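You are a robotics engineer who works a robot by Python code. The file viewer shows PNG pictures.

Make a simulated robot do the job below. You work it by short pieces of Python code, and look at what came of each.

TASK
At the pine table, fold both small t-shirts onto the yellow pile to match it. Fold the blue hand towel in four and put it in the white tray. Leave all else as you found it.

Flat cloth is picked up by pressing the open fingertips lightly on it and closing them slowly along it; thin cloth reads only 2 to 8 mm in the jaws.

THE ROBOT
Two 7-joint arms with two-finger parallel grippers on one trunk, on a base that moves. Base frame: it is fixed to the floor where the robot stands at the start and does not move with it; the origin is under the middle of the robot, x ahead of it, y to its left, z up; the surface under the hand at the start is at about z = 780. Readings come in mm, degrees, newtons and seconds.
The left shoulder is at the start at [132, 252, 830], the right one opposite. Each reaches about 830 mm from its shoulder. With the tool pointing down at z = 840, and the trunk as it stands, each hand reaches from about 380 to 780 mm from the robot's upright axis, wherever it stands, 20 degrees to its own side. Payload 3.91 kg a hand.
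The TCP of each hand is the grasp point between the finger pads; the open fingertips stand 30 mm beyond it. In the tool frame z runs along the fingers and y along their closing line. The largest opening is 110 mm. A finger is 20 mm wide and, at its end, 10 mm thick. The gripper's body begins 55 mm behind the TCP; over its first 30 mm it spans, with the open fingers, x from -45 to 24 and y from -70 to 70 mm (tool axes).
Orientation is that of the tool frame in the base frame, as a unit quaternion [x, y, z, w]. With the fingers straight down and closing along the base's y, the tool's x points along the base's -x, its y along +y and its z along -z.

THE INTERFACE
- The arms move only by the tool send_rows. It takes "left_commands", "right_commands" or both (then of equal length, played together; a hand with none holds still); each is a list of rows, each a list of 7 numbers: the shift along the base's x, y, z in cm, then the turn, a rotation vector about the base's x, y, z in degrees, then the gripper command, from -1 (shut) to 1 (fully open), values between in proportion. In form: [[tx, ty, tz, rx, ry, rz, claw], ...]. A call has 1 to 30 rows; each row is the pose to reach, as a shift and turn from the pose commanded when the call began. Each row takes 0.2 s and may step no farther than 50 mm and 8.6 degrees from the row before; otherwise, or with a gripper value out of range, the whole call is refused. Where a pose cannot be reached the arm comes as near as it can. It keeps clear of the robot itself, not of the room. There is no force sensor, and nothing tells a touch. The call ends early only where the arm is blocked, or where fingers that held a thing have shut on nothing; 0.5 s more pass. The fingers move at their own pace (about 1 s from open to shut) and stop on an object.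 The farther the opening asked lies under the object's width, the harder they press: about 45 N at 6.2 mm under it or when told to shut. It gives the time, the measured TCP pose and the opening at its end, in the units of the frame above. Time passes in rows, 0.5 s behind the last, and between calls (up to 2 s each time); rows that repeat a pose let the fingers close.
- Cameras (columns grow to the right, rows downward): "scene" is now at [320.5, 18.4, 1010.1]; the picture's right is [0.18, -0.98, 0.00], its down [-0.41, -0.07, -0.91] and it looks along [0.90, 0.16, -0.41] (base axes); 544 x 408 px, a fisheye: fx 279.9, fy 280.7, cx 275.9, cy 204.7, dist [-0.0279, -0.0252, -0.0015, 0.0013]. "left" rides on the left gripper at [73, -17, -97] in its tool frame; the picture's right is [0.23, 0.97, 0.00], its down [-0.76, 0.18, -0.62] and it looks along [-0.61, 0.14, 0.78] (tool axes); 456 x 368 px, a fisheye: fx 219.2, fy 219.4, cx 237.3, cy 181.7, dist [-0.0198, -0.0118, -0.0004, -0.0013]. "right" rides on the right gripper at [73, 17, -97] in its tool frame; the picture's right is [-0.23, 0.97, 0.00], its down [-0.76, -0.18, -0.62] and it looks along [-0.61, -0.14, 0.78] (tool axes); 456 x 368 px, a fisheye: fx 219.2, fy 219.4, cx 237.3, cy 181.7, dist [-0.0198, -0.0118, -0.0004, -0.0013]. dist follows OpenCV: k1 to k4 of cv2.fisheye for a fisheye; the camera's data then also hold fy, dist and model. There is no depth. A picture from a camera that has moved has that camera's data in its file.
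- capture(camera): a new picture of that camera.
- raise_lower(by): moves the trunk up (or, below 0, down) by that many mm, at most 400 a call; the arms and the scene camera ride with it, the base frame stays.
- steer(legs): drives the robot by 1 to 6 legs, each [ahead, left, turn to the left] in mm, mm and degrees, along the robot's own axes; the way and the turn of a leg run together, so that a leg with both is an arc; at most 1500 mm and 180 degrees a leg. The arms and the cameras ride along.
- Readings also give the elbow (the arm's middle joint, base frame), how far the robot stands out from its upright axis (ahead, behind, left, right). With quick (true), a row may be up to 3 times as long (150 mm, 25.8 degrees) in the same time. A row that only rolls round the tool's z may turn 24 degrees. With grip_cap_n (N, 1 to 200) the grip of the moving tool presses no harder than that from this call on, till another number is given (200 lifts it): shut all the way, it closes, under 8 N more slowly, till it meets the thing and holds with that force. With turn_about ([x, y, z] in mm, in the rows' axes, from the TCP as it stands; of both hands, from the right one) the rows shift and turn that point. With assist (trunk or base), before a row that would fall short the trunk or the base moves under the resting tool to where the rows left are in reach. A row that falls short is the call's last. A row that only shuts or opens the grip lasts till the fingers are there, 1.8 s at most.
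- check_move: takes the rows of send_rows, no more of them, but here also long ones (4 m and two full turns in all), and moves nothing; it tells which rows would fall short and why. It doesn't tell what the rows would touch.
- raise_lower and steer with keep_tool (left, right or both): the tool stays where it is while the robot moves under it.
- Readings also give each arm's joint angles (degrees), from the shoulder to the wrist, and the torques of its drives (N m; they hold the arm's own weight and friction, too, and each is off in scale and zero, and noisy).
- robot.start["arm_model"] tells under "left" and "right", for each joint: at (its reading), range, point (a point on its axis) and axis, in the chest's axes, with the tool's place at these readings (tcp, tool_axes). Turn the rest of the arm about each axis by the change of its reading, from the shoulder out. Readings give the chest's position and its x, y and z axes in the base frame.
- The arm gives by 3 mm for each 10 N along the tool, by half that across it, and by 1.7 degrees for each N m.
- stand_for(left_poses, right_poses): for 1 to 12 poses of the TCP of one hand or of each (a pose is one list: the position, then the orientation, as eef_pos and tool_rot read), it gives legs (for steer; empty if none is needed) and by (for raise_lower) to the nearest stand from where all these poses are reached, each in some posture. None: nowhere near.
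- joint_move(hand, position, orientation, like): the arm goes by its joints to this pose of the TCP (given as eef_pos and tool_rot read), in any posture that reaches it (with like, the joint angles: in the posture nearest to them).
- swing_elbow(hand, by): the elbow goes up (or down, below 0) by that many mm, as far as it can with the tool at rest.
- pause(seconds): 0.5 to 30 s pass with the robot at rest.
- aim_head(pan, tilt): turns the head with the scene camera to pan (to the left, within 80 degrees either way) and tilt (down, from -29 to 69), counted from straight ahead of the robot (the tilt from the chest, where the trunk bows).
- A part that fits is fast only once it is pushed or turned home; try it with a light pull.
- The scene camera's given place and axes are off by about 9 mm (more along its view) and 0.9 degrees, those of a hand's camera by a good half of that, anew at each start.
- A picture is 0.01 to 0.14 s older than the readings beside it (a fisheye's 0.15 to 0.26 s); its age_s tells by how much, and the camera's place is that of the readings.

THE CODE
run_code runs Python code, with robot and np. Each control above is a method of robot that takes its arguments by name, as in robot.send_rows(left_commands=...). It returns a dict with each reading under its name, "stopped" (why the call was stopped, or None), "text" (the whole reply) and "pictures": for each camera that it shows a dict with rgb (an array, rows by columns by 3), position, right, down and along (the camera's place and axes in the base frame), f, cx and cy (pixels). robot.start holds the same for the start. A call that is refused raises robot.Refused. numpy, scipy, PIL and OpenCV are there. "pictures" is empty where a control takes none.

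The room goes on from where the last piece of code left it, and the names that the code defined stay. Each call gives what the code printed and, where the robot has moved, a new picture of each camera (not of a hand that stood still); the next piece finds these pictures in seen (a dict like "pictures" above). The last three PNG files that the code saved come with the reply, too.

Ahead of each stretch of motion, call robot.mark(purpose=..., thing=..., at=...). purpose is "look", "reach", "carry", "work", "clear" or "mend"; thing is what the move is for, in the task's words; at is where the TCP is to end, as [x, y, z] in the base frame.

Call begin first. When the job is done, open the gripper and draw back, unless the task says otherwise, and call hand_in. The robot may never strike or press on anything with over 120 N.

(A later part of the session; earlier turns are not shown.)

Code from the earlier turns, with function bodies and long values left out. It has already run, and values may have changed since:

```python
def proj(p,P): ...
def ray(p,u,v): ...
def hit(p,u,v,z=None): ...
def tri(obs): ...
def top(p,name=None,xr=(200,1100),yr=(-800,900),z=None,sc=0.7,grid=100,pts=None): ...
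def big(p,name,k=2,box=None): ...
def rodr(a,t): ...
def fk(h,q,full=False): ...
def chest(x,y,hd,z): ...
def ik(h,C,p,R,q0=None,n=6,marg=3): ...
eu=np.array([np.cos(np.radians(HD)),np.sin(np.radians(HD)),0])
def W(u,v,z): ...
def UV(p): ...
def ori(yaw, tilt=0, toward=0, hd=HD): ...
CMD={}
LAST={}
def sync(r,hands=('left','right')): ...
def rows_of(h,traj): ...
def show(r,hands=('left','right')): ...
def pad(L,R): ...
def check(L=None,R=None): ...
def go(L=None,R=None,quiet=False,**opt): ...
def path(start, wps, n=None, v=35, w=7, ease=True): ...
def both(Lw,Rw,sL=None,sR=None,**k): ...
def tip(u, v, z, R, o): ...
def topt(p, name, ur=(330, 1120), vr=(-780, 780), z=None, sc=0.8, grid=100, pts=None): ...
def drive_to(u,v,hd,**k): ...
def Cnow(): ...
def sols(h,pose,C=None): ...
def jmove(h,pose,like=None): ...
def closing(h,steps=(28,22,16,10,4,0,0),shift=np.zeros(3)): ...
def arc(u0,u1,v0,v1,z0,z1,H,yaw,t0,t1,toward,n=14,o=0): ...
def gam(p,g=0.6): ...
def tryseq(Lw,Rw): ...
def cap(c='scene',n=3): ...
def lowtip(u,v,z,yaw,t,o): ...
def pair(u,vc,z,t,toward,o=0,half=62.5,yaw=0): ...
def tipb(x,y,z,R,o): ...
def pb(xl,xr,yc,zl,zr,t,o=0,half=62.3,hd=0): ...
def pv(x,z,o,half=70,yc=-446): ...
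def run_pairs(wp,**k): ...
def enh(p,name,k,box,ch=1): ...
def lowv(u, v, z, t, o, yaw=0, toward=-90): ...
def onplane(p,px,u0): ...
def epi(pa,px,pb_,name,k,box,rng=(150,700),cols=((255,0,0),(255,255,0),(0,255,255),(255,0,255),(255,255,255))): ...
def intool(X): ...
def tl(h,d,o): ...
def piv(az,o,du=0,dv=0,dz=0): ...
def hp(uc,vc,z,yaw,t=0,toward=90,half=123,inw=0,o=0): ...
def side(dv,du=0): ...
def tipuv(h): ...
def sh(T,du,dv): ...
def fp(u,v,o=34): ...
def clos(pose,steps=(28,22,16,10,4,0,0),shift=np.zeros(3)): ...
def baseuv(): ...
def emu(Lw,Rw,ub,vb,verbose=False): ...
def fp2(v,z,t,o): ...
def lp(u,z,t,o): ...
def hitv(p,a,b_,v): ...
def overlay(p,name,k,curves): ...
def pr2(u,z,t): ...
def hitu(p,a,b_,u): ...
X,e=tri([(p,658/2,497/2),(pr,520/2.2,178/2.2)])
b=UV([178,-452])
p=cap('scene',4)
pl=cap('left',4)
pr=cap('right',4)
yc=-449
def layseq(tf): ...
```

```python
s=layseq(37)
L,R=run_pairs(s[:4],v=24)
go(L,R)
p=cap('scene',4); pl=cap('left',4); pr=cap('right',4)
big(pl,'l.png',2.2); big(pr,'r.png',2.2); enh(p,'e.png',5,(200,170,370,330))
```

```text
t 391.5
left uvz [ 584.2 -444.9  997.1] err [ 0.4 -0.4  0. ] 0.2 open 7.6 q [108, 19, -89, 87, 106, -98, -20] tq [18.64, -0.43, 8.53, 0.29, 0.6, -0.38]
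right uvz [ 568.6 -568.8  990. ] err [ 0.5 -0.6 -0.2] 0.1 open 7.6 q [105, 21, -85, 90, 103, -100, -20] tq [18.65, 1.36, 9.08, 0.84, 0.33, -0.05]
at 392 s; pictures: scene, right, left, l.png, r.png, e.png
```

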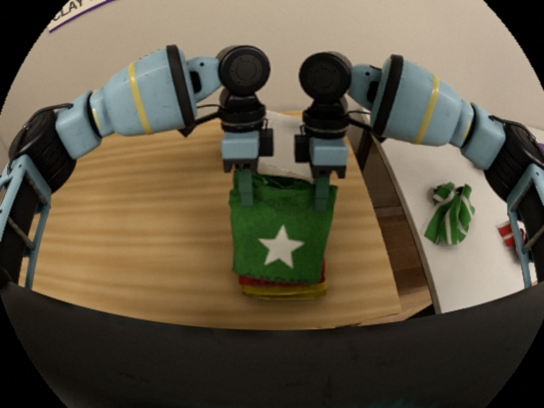

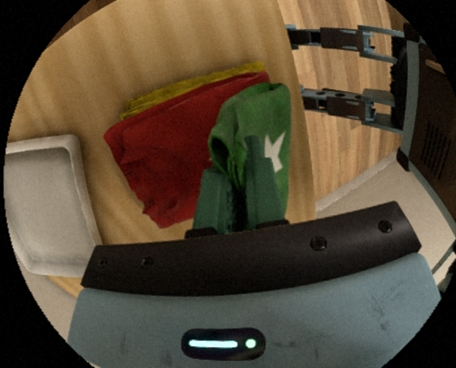

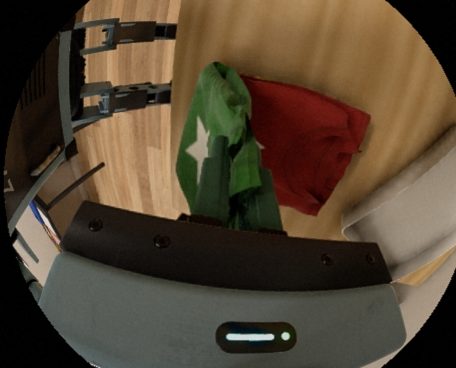

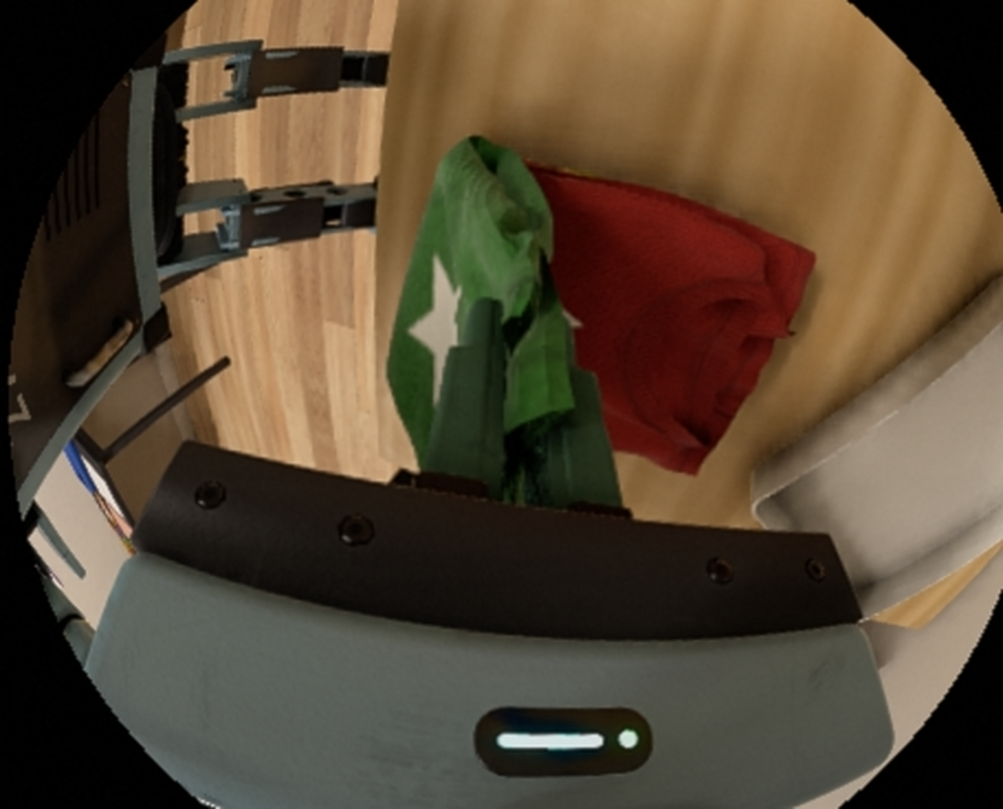

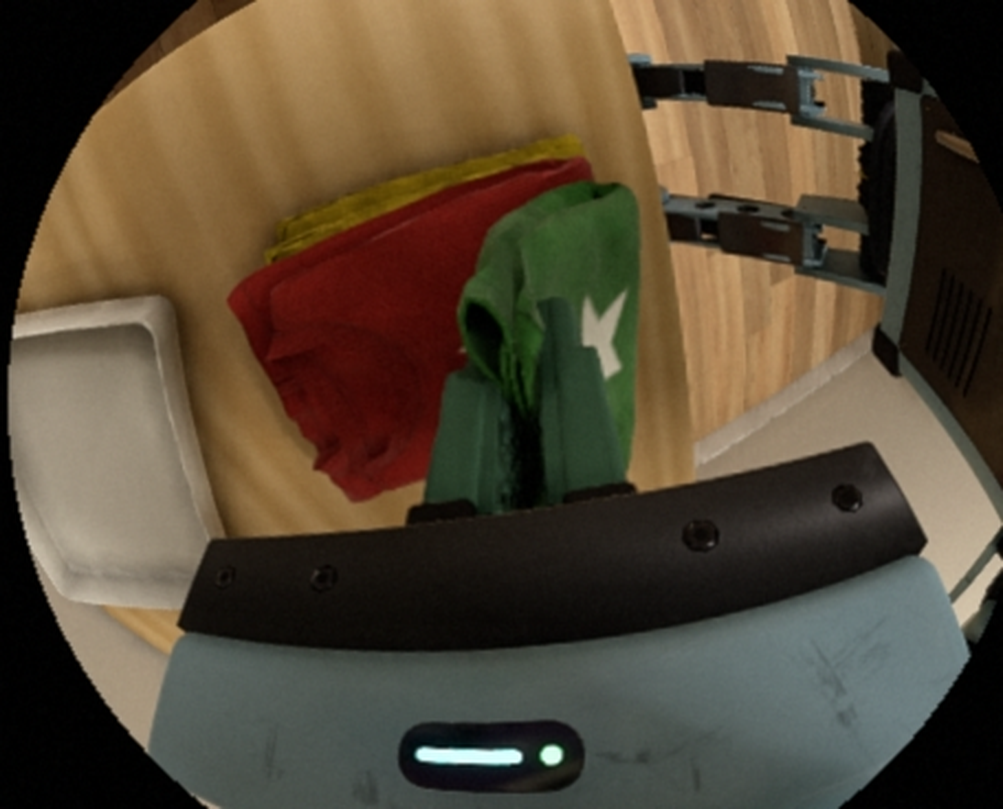

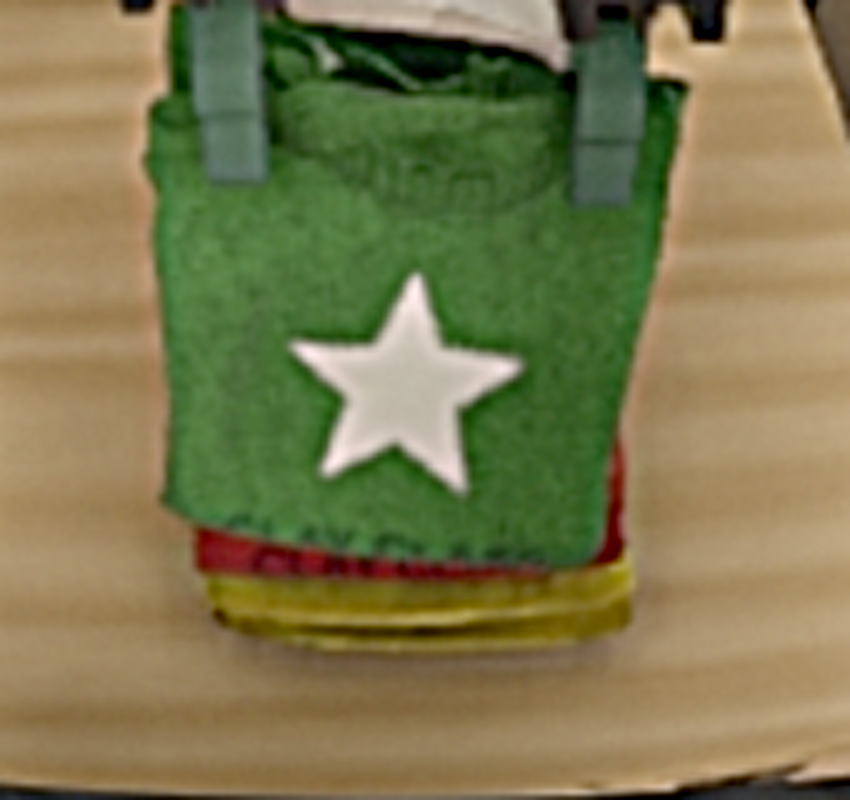

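```python
def e2p(a,b_,k=5,box=(200,170)): return (a/k+box[0]-.5,b_/k+box[1]-.5)
for nm,q,pp,qq in (('L corner',(163,503),pl,(470/2.2,137/2.2)),('R corner',(595,566),pr,(600/2.2,183/2.2))):
    X,e=tri([(p,*e2p(*q)),(pp,*qq)]); print(nm,X.round(1),e)
for nm,q,z in (('greenL',(163,503),852),('greenR',(598,562),852),('redL',(197,573),832),('redR',(623,562),832),('yelL',(212,600),812),('yelR',(635,580),815)):
    print(nm,hit(p,*e2p(*q),z).round(1))
top(p,'top.png',xr=(440,800),yr=(-600,-300),z=845,sc=2.5,grid=20)
print(p['position'])
```

```text
L corner [ 535.3 -356.6  854.1] [3.6, 3.6]
R corner [ 517.7 -521.5  843.7] [2.7, 2.7]
greenL [ 537.4 -359.7  852. ]
greenR [ 515.1 -523.9  852. ]
redL [ 516.3 -371.7  832. ]
redR [ 521.8 -537.   832. ]
yelL [ 511.7 -375.6  812. ]
yelR [ 519.9 -544.4  815. ]
[ 342.6 -445.  1346.6]
at 392 s; pictures: top.png
```

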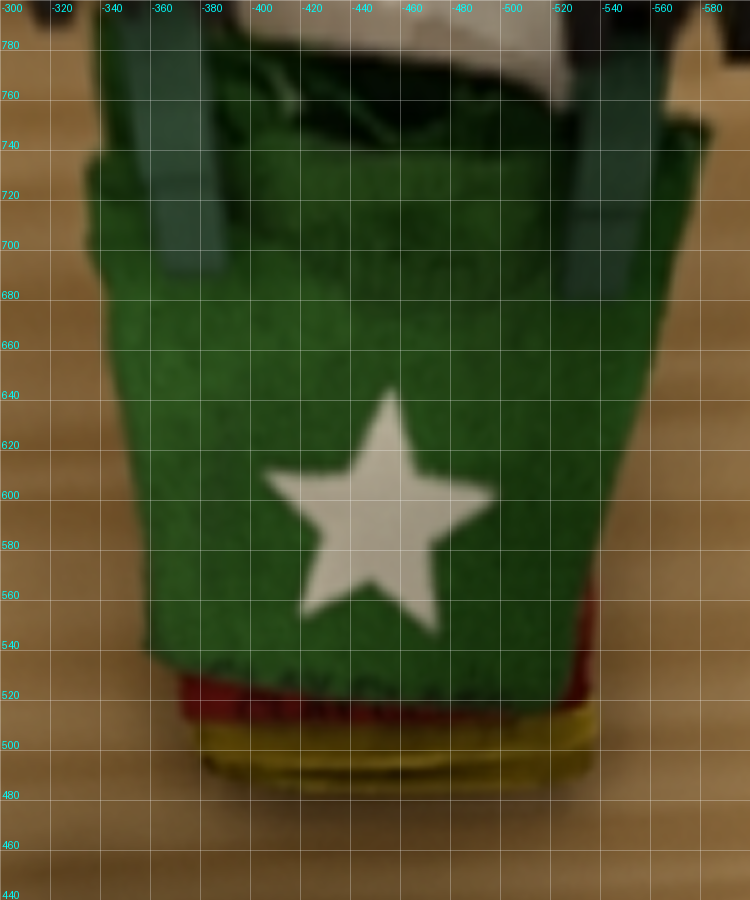

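```python
robot.mark(purpose='mend',thing='green t-shirt (square the fold on the pile)',at=[665,-387,890])
yc=-450
s=[pb(560,560,yc,1008,1008,10,hd=1),pb(515,515,yc,1020,1020,2,hd=1),pb(506,507,yc,1000,1001,2,hd=1)]
for th,f in ((20,.25),(40,.55)):
    a=np.radians(th); rl,rr=155,158
    s.append(pb(504+rl*np.sin(a),505+rr*np.sin(a),yc,839+rl*np.cos(a),839+rr*np.cos(a),37*f,hd=1))
L1,R1=run_pairs(s[:2],v=24); L2,R2=run_pairs(s[2:],sL=L1[-1],sR=R1[-1],v=22)
t=check(L1+L2,R1+R2)
if 'every row' in t:
    go(L1+L2,R1+R2)
    p=cap('scene',4); pl=cap('left',4); pr=cap('right',4)
    big(pl,'l.png',2.2); big(pr,'r.png',2.2); top(p,'top.png',xr=(440,800),yr=(-600,-300),z=845,sc=2.5,grid=20)
```

```text
check: every row is in reach
t 395.6
left uvz [ 574.3 -445.4  985.8] err [ 0.2 -0.8 -0.1] 0.2 open 7.6 q [107, 19, -89, 90, 106, -96, -18] tq [18.42, -0.38, 8.72, 0.19, 0.62, -0.36]
right uvz [ 565.3 -570.1  988.3] err [ 0.3 -1.2  0.1] 0.4 open 7.6 q [105, 22, -86, 91, 103, -99, -20] tq [18.67, 1.14, 8.92, 0.96, 0.38, -0.06]
at 397 s; pictures: scene, right, left, l.png, r.png, top.png
```

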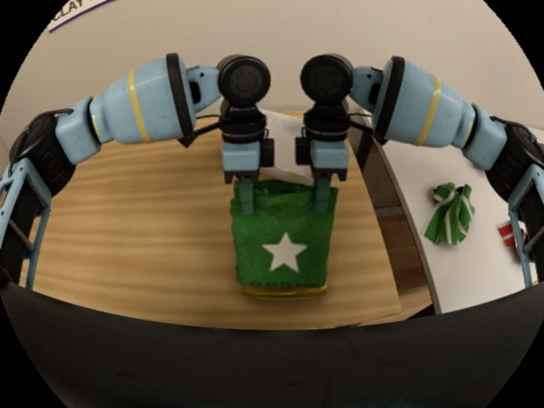

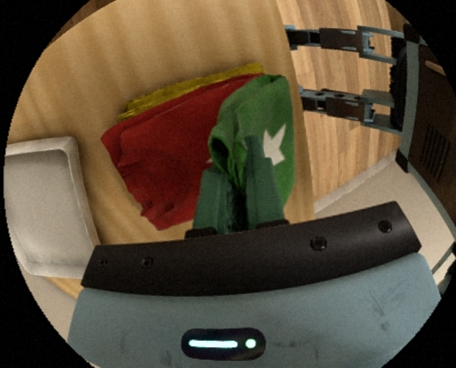

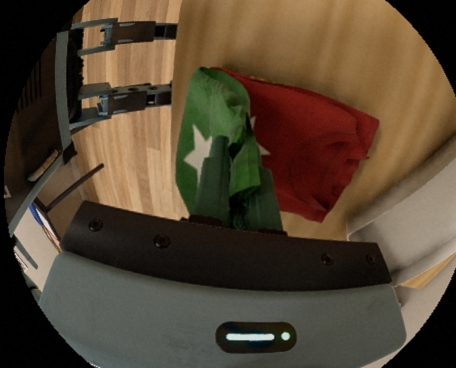

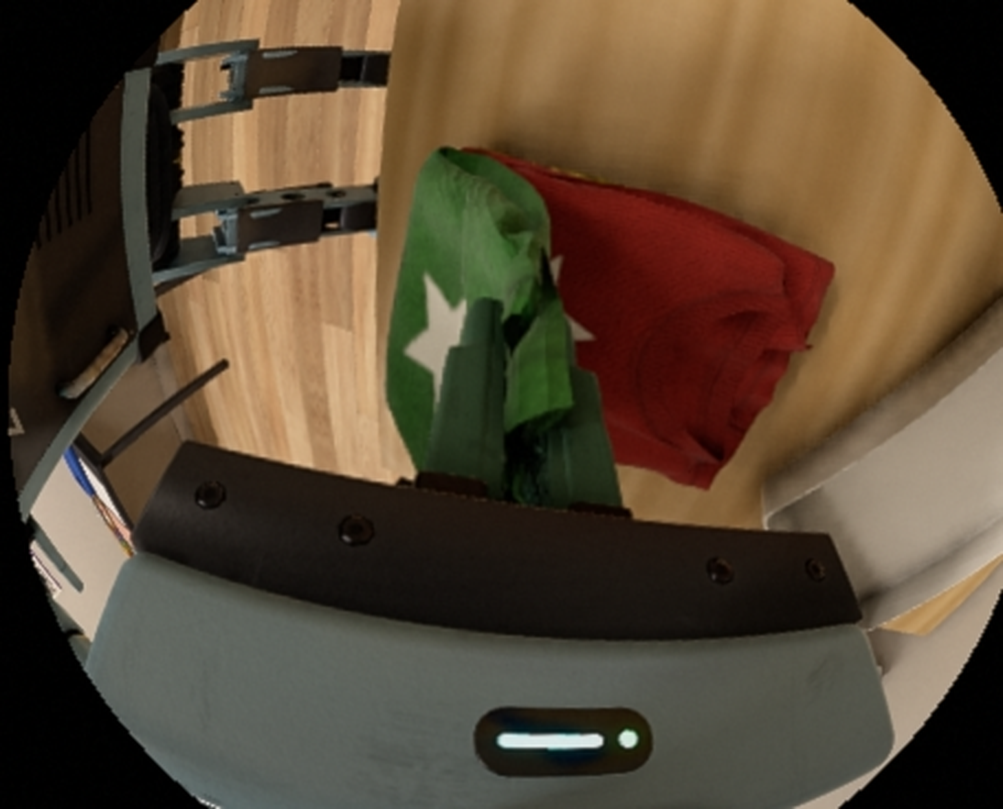

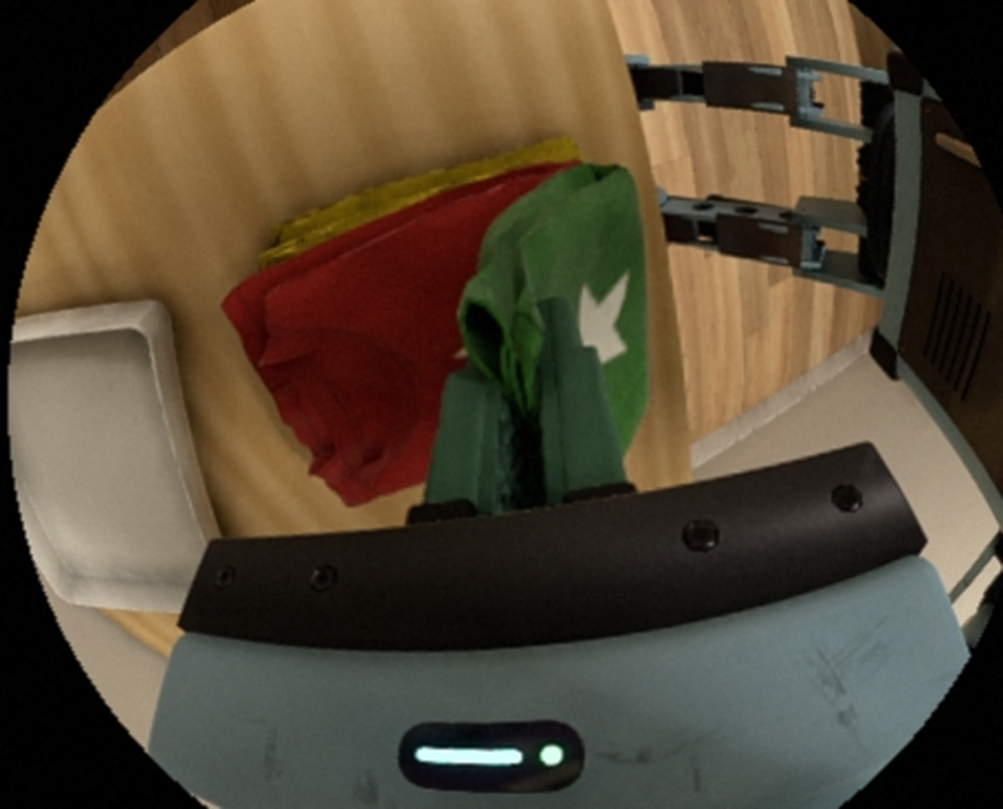

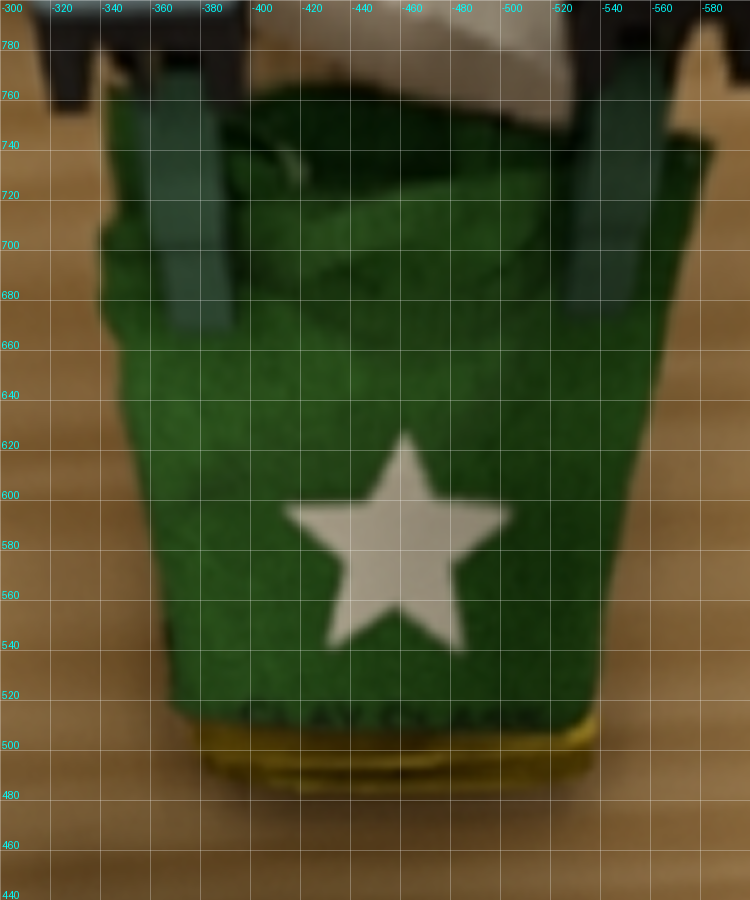

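```python
robot.mark(purpose='carry',thing='green t-shirt (onto the yellow pile)',at=[677,-388,892])
s=[pb(638,642,yc,918,920,30,hd=1),pb(657,662,yc,868,869,37,hd=1)]
L,R=run_pairs(s,v=20)
t=check(L,R)
if 'every row' in t:
    go(L,R)
    p=cap('scene',4); pl=cap('left',4); pr=cap('right',4)
    big(pl,'l.png',2.2); big(pr,'r.png',2.2); top(p,'top.png',xr=(440,800),yr=(-600,-300),z=850,sc=2.5,grid=20)
```

```text
check: every row is in reach
t 399.5
left uvz [ 635.2 -450.9  892.3] err [ 0.4 -0.5  0.3] 0.2 open 7.6 q [98, 2, -93, 44, 108, -105, -46] tq [20.49, -1.45, 5.33, 0.35, 0.47, -0.57]
right uvz [ 627.6 -575.9  893.5] err [-0.2 -1.1  0.5] 0.2 open 7.6 q [97, 5, -90, 46, 105, -107, -47] tq [21.23, 0.33, 6.51, 1.12, 0.42, -0.41]
at 406 s; pictures: scene, right, left, l.png, r.png, top.png
```

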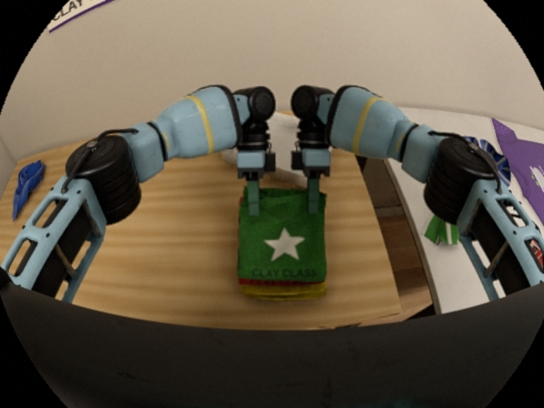

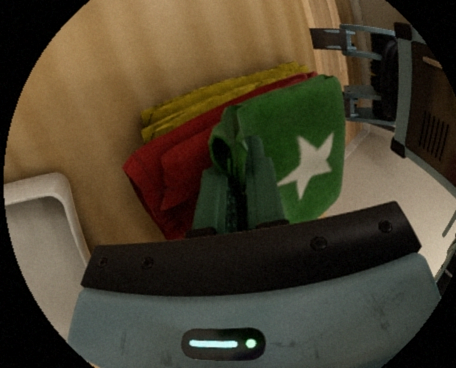

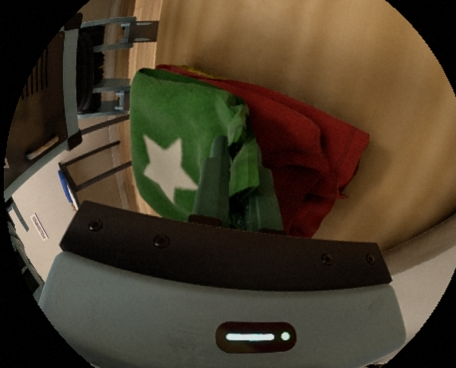

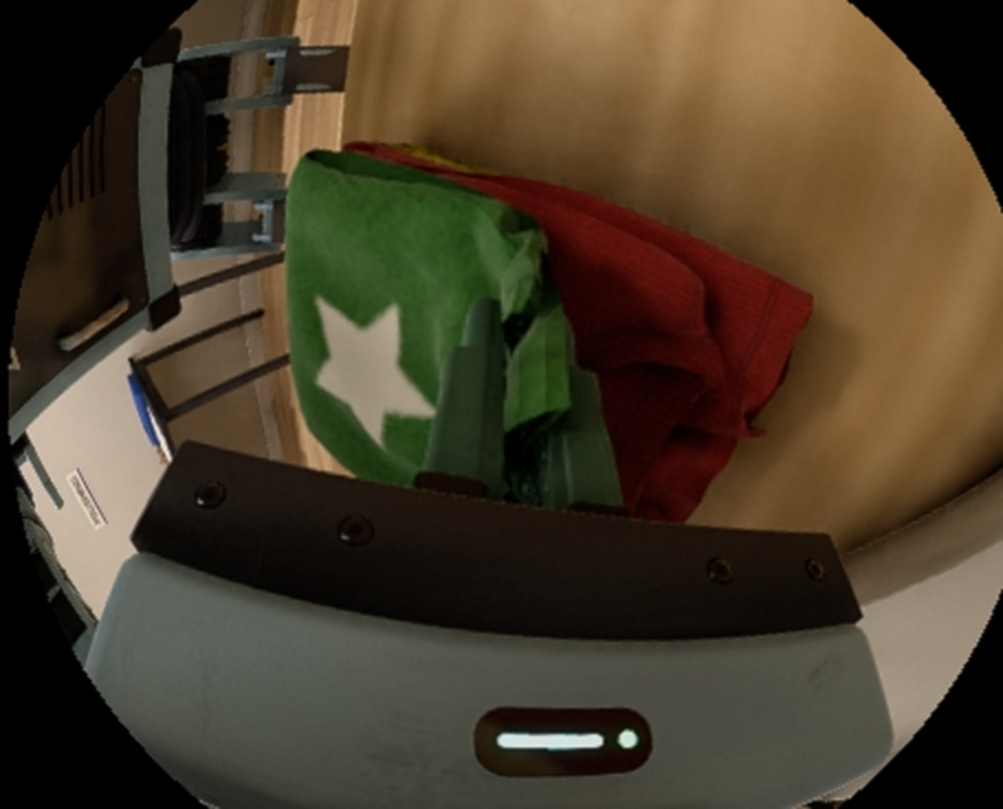

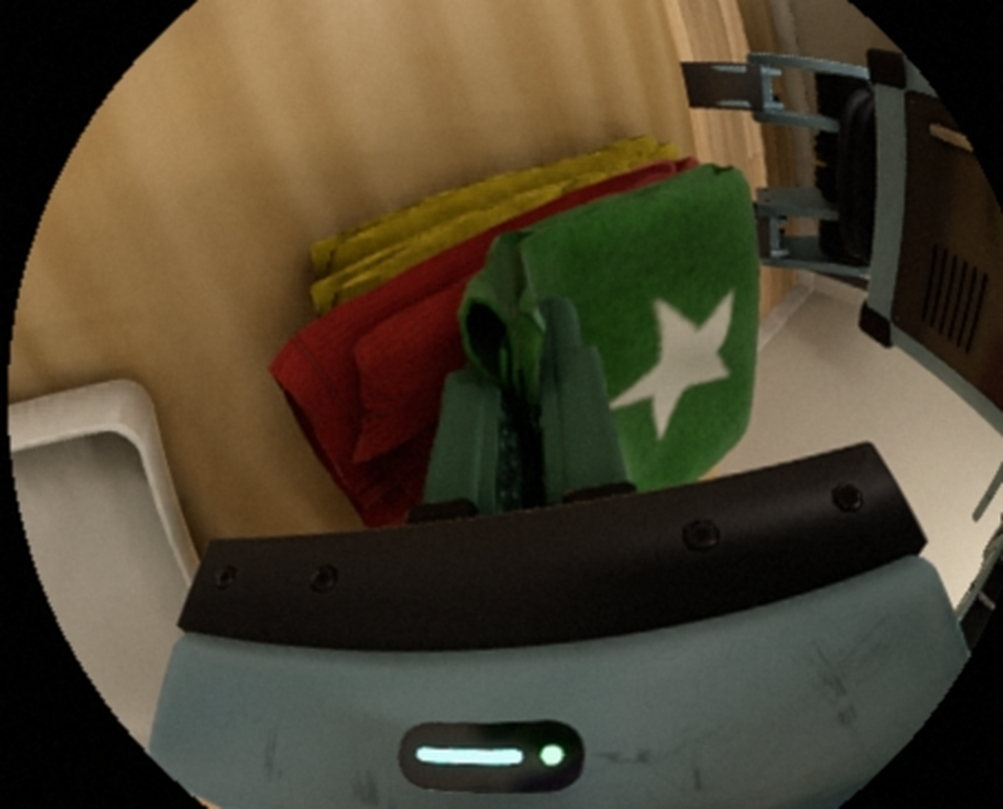

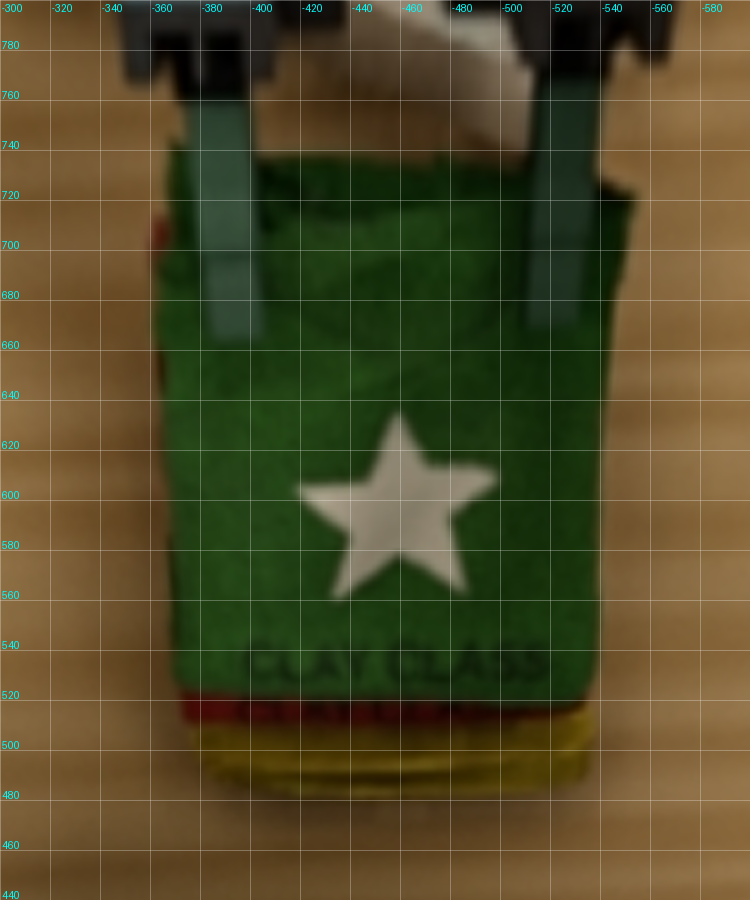

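```python
s0=pb(654,659,yc,872,873,37,o=28,hd=1)
s=[pb(682,687,yc,880,881,33,o=28,hd=1),pb(712,717,yc,890,891,25,o=28,hd=1),pb(722,727,yc,930,931,10,o=40,half=75,hd=1),pb(690,690,yc,965,965,0,o=60,half=110,hd=1)]
L2,R2=run_pairs(s,sL=s0[0],sR=s0[1],v=20,w=6)
L=[s0[0]]*3+L2; R=[s0[1]]*3+R2
t=check(L,R)
if 'every row' in t:
    robot.mark(purpose='clear',thing='green t-shirt',at=L[-1][0].round().tolist())
    go(L,R)
    p=cap('scene',4); pl=cap('left',4); pr=cap('right',4)
    big(pl,'l.png',2.2); big(pr,'r.png',2.2); top(p,'top.png',xr=(440,800),yr=(-600,-300),z=858,sc=2.5,grid=20)
```

```text
check: every row is in reach
t 412.8
left uvz [ 654.4 -404.9  995.4] err [ 0.2 -0.3  0.4] 0.2 open 58.4 q [114, 26, -95, 92, 93, -87, -24] tq [19.44, 0.4, 8.65, -0.43, 0.01, -0.13]
right uvz [ 633.6 -624.8  995.2] err [ 0.6 -1.2  0.2] 0.3 open 58.4 q [111, 29, -91, 94, 90, -89, -26] tq [18.57, 0.33, 9.61, -0.33, 0.08, -0.05]
at 413 s; pictures: scene, right, left, l.png, r.png, top.png
```

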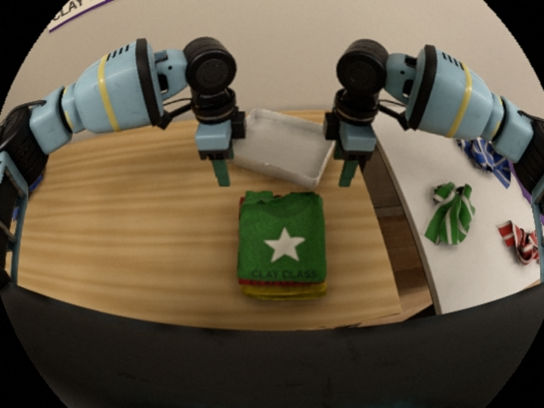

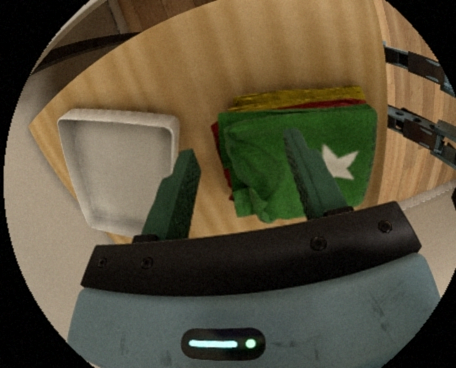

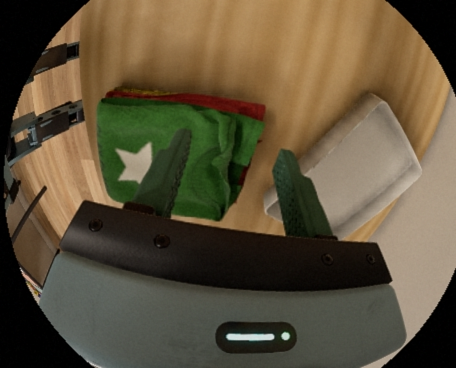

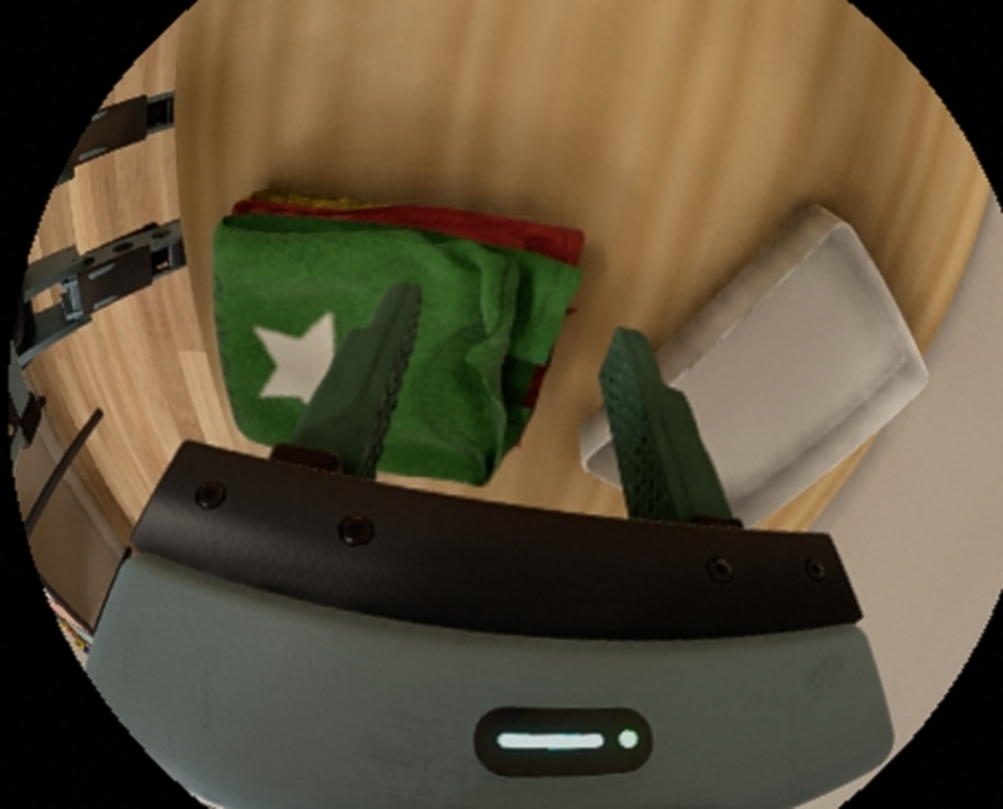

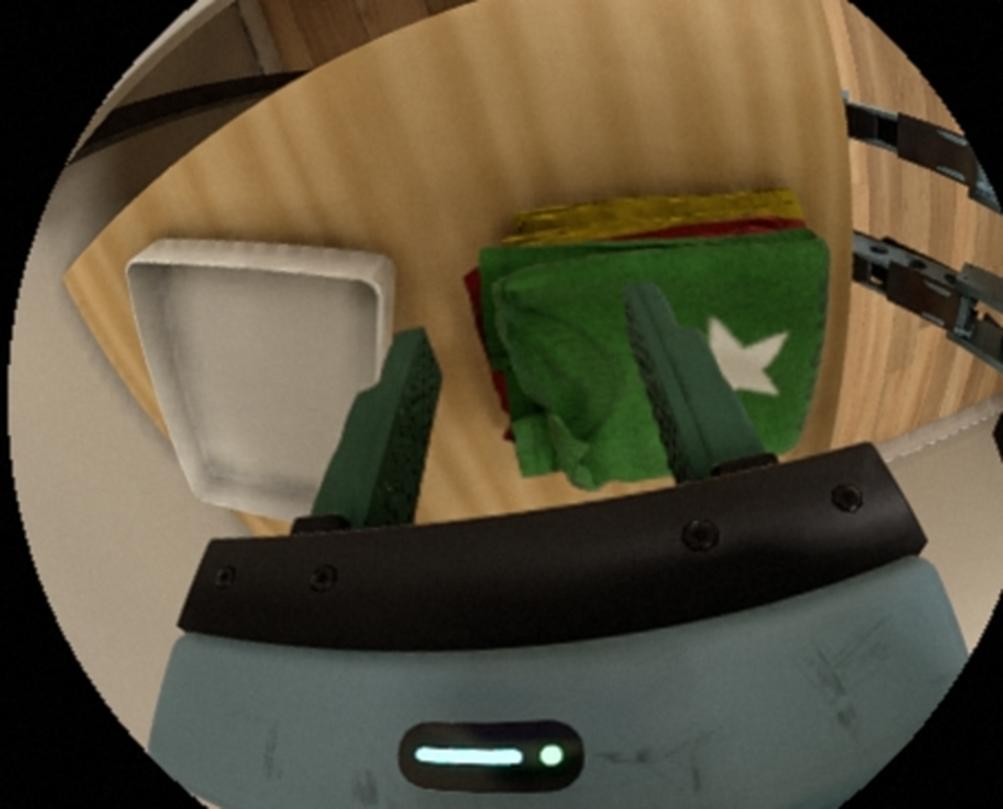

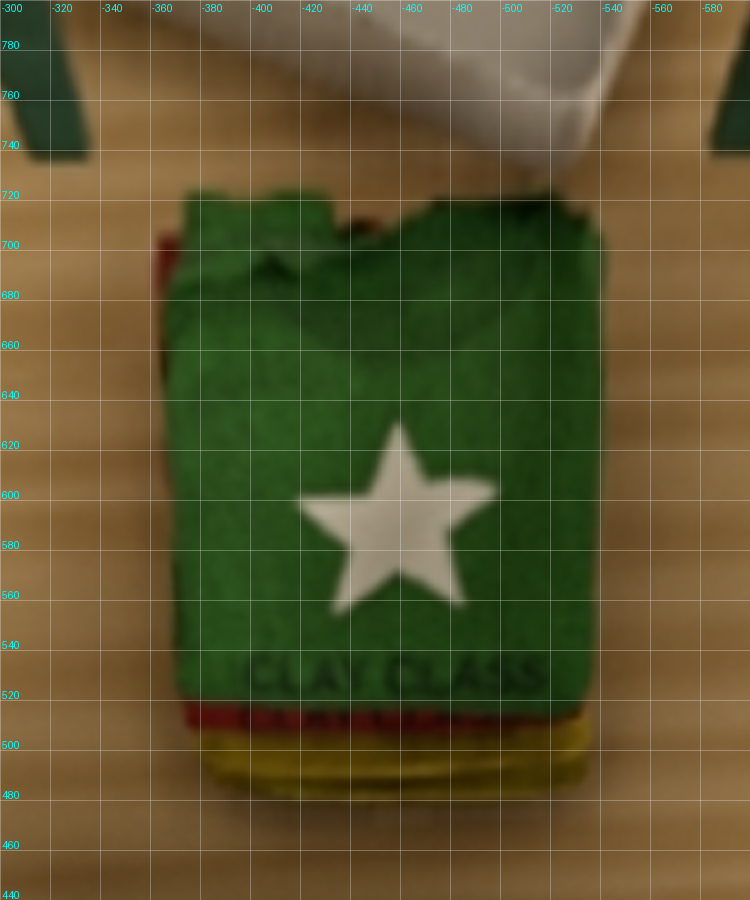

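```python
enh(p,'e.png',8,(225,175,340,310))
enh(pl,'el.png',6,(150,80,290,240))
enh(pr,'er.png',6,(195,80,335,240))
for nm,a,b_ in (('star top',(p,*[286,227.5]),None),):
    pass
```

```text
at 413 s; pictures: e.png, el.png, er.png
```

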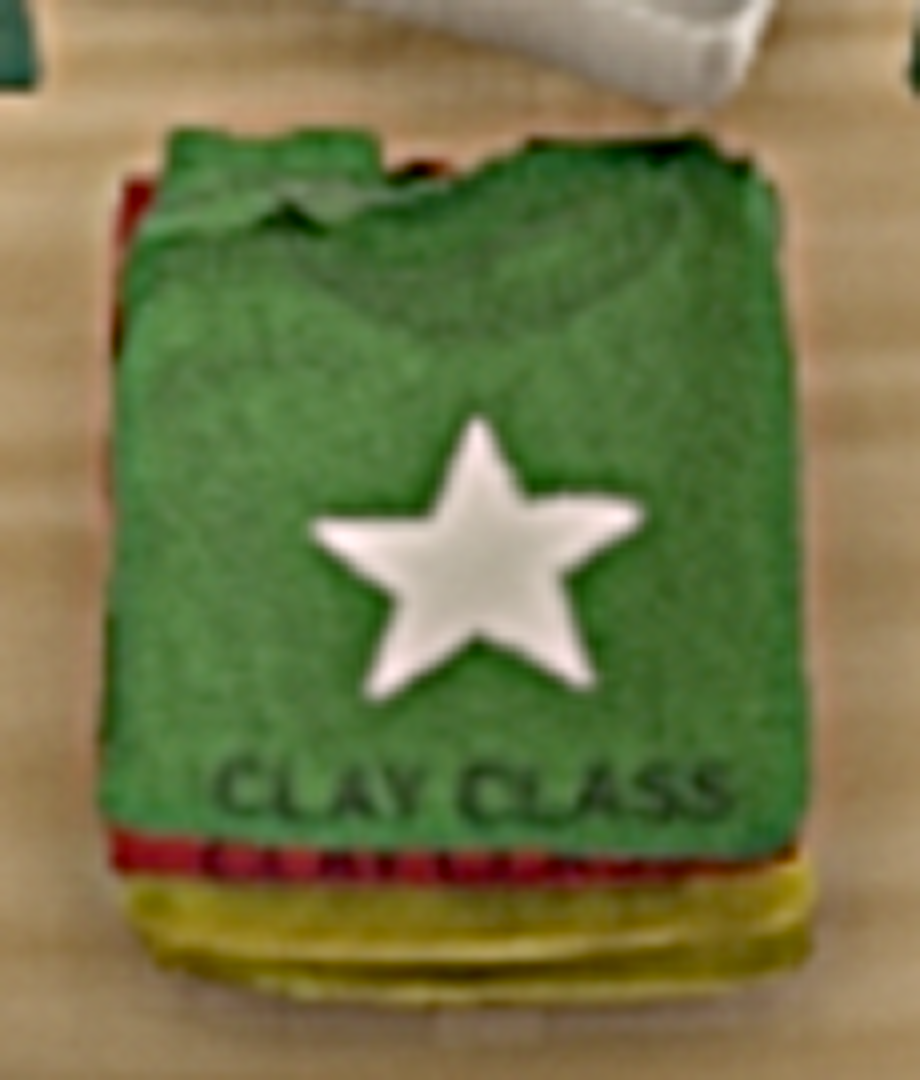

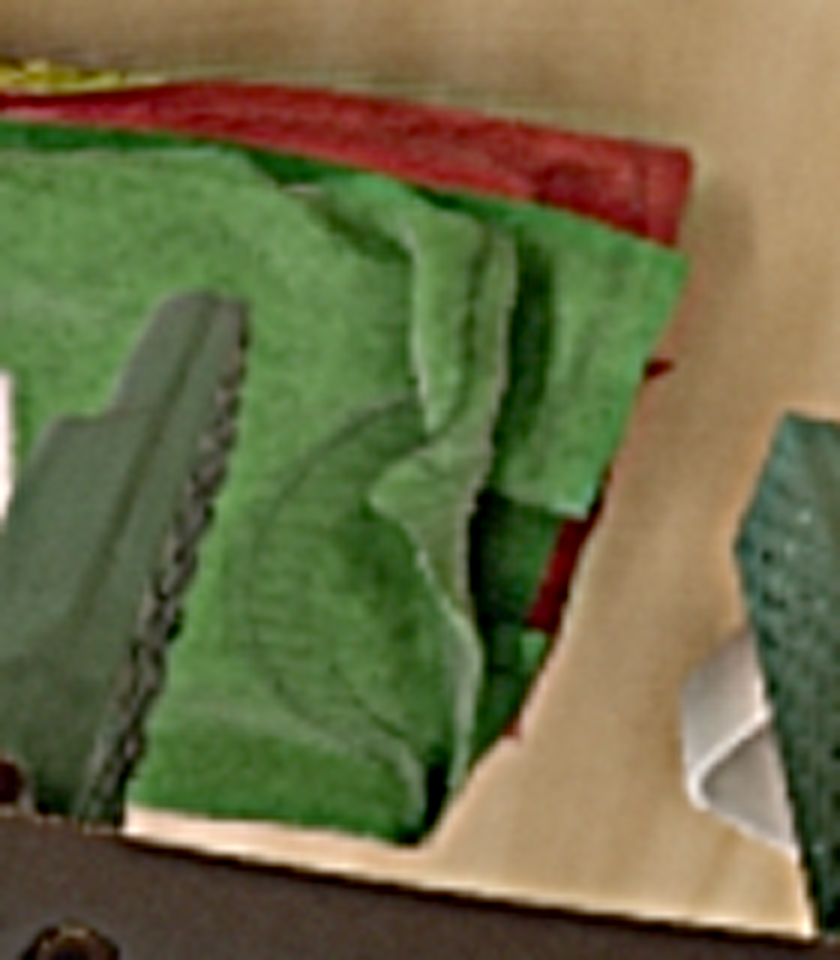

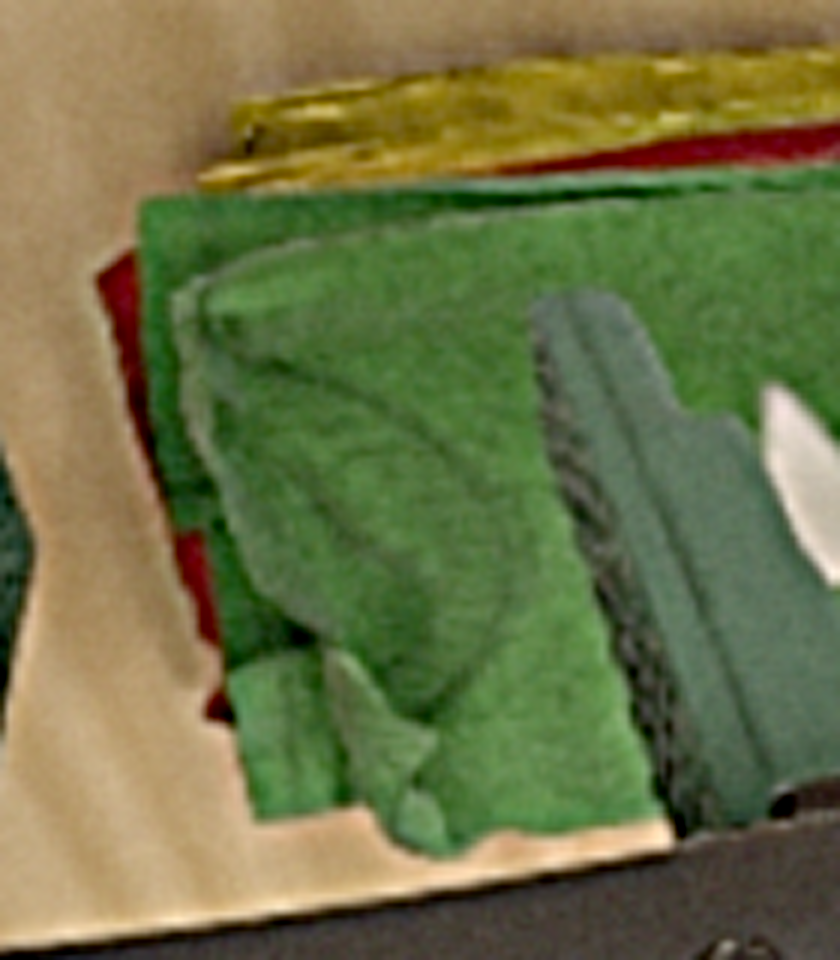

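```python
Lp=lambda a,b_:(pl,a/6+150-.5,b_/6+80-.5); Rp=lambda a,b_:(pr,a/6+195-.5,b_/6+80-.5); Sp=lambda a,b_:(p,a/8+225-.5,b_/8+175-.5)
for nm,o in dict(neckL=[Lp(372,497),Rp(437,738),Sp(290,203)],shR=[Lp(425,843),Rp(185,295)],hemL=[Lp(688,258),Rp(255,822),Sp(170,132)],flapL=[Lp(585,515),Rp(228,672),Sp(375,133)],
   collarlow=[Lp(250,610),Rp(535,560),Sp(490,340)],shL=[Lp(500,228),Rp(440,857)],startop=[(pl,333/2.2,312/2.2),(pr,712/2.2,392/2.2)],redL=[Lp(690,152),Sp(125,180)],backneck=[Lp(478,650),Rp(265,595)]).items():
    X,e=tri(o); print(nm,X.round(1),e)
```

```text
neckL [ 680.8 -414.   875.2] [2.3, 4.3, 5.3]
shR [ 712.  -532.6  858.4] [0.7, 0.7]
hemL [ 733.8 -367.5  841.4] [4.1, 2.3, 4.5]
flapL [ 727.9 -428.8  848.6] [2.3, 0.9, 2.4]
collarlow [ 653.7 -460.3  863.5] [3.3, 2.6, 2.7]
shL [ 688.  -359.5  860.3] [3.2, 3.2]
startop [ 591.2 -421.5  845.8] [2.0, 2.0]
redL [ 733.5 -352.8  814.8] [4.6, 4.6]
backneck [ 711.1 -459.7  862.2] [1.2, 1.2]
at 413 s; pictures: none, as the robot has not moved
```

```python
yc2=-464
s=[pb(660,665,yc2+4,915,915,8,o=24,half=75,hd=1),pb(648,660,yc2,866,866,15,o=8,hd=1),pb(668,680,yc2,856,856,15,o=8,hd=1),pb(700,708,yc2,853,854,15,o=8,hd=1),pb(728,732,yc2,852,853,13,o=8,hd=1),pb(738,742,yc2,880,880,8,o=8,half=66,hd=1),pb(700,700,yc2+10,955,955,0,o=34,half=125,hd=1)]
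L1,R1=run_pairs(s[:2],v=30); L2,R2=run_pairs(s[2:5],sL=L1[-1],sR=R1[-1],v=16,ease=False); L3,R3=run_pairs(s[5:],sL=L2[-1],sR=R2[-1],v=30)
L=L1+L2+L3; R=R1+R2+R3
t=check(L,R)
if 'every row' in t:
    robot.mark(purpose='work',thing='green t-shirt (smooth the collar)',at=s[4][0][0].round().tolist())
    go(L,R)
    p=cap('scene',4); pl=cap('left',4); pr=cap('right',4)
    enh(p,'e.png',8,(225,175,340,310)); big(pl,'l.png',2.2); big(pr,'r.png',2.2)
```

```text
check: every row is in reach
t 417.4
left uvz [ 664.9 -395.7  985.4] err [-0.2 -1.1  0.4] 0.1 open 32.4 q [114, 26, -96, 90, 93, -85, -26] tq [19.39, 0.29, 8.53, -0.62, 0.07, -0.08]
right uvz [ 641.3 -644.2  985.4] err [ 0.1 -0.8  0.4] 0.1 open 34.8 q [110, 31, -91, 93, 89, -88, -28] tq [19.06, 0.52, 9.37, -0.17, 0.12, -0.06]
at 417 s; pictures: scene, right, left, e.png, l.png, r.png
```

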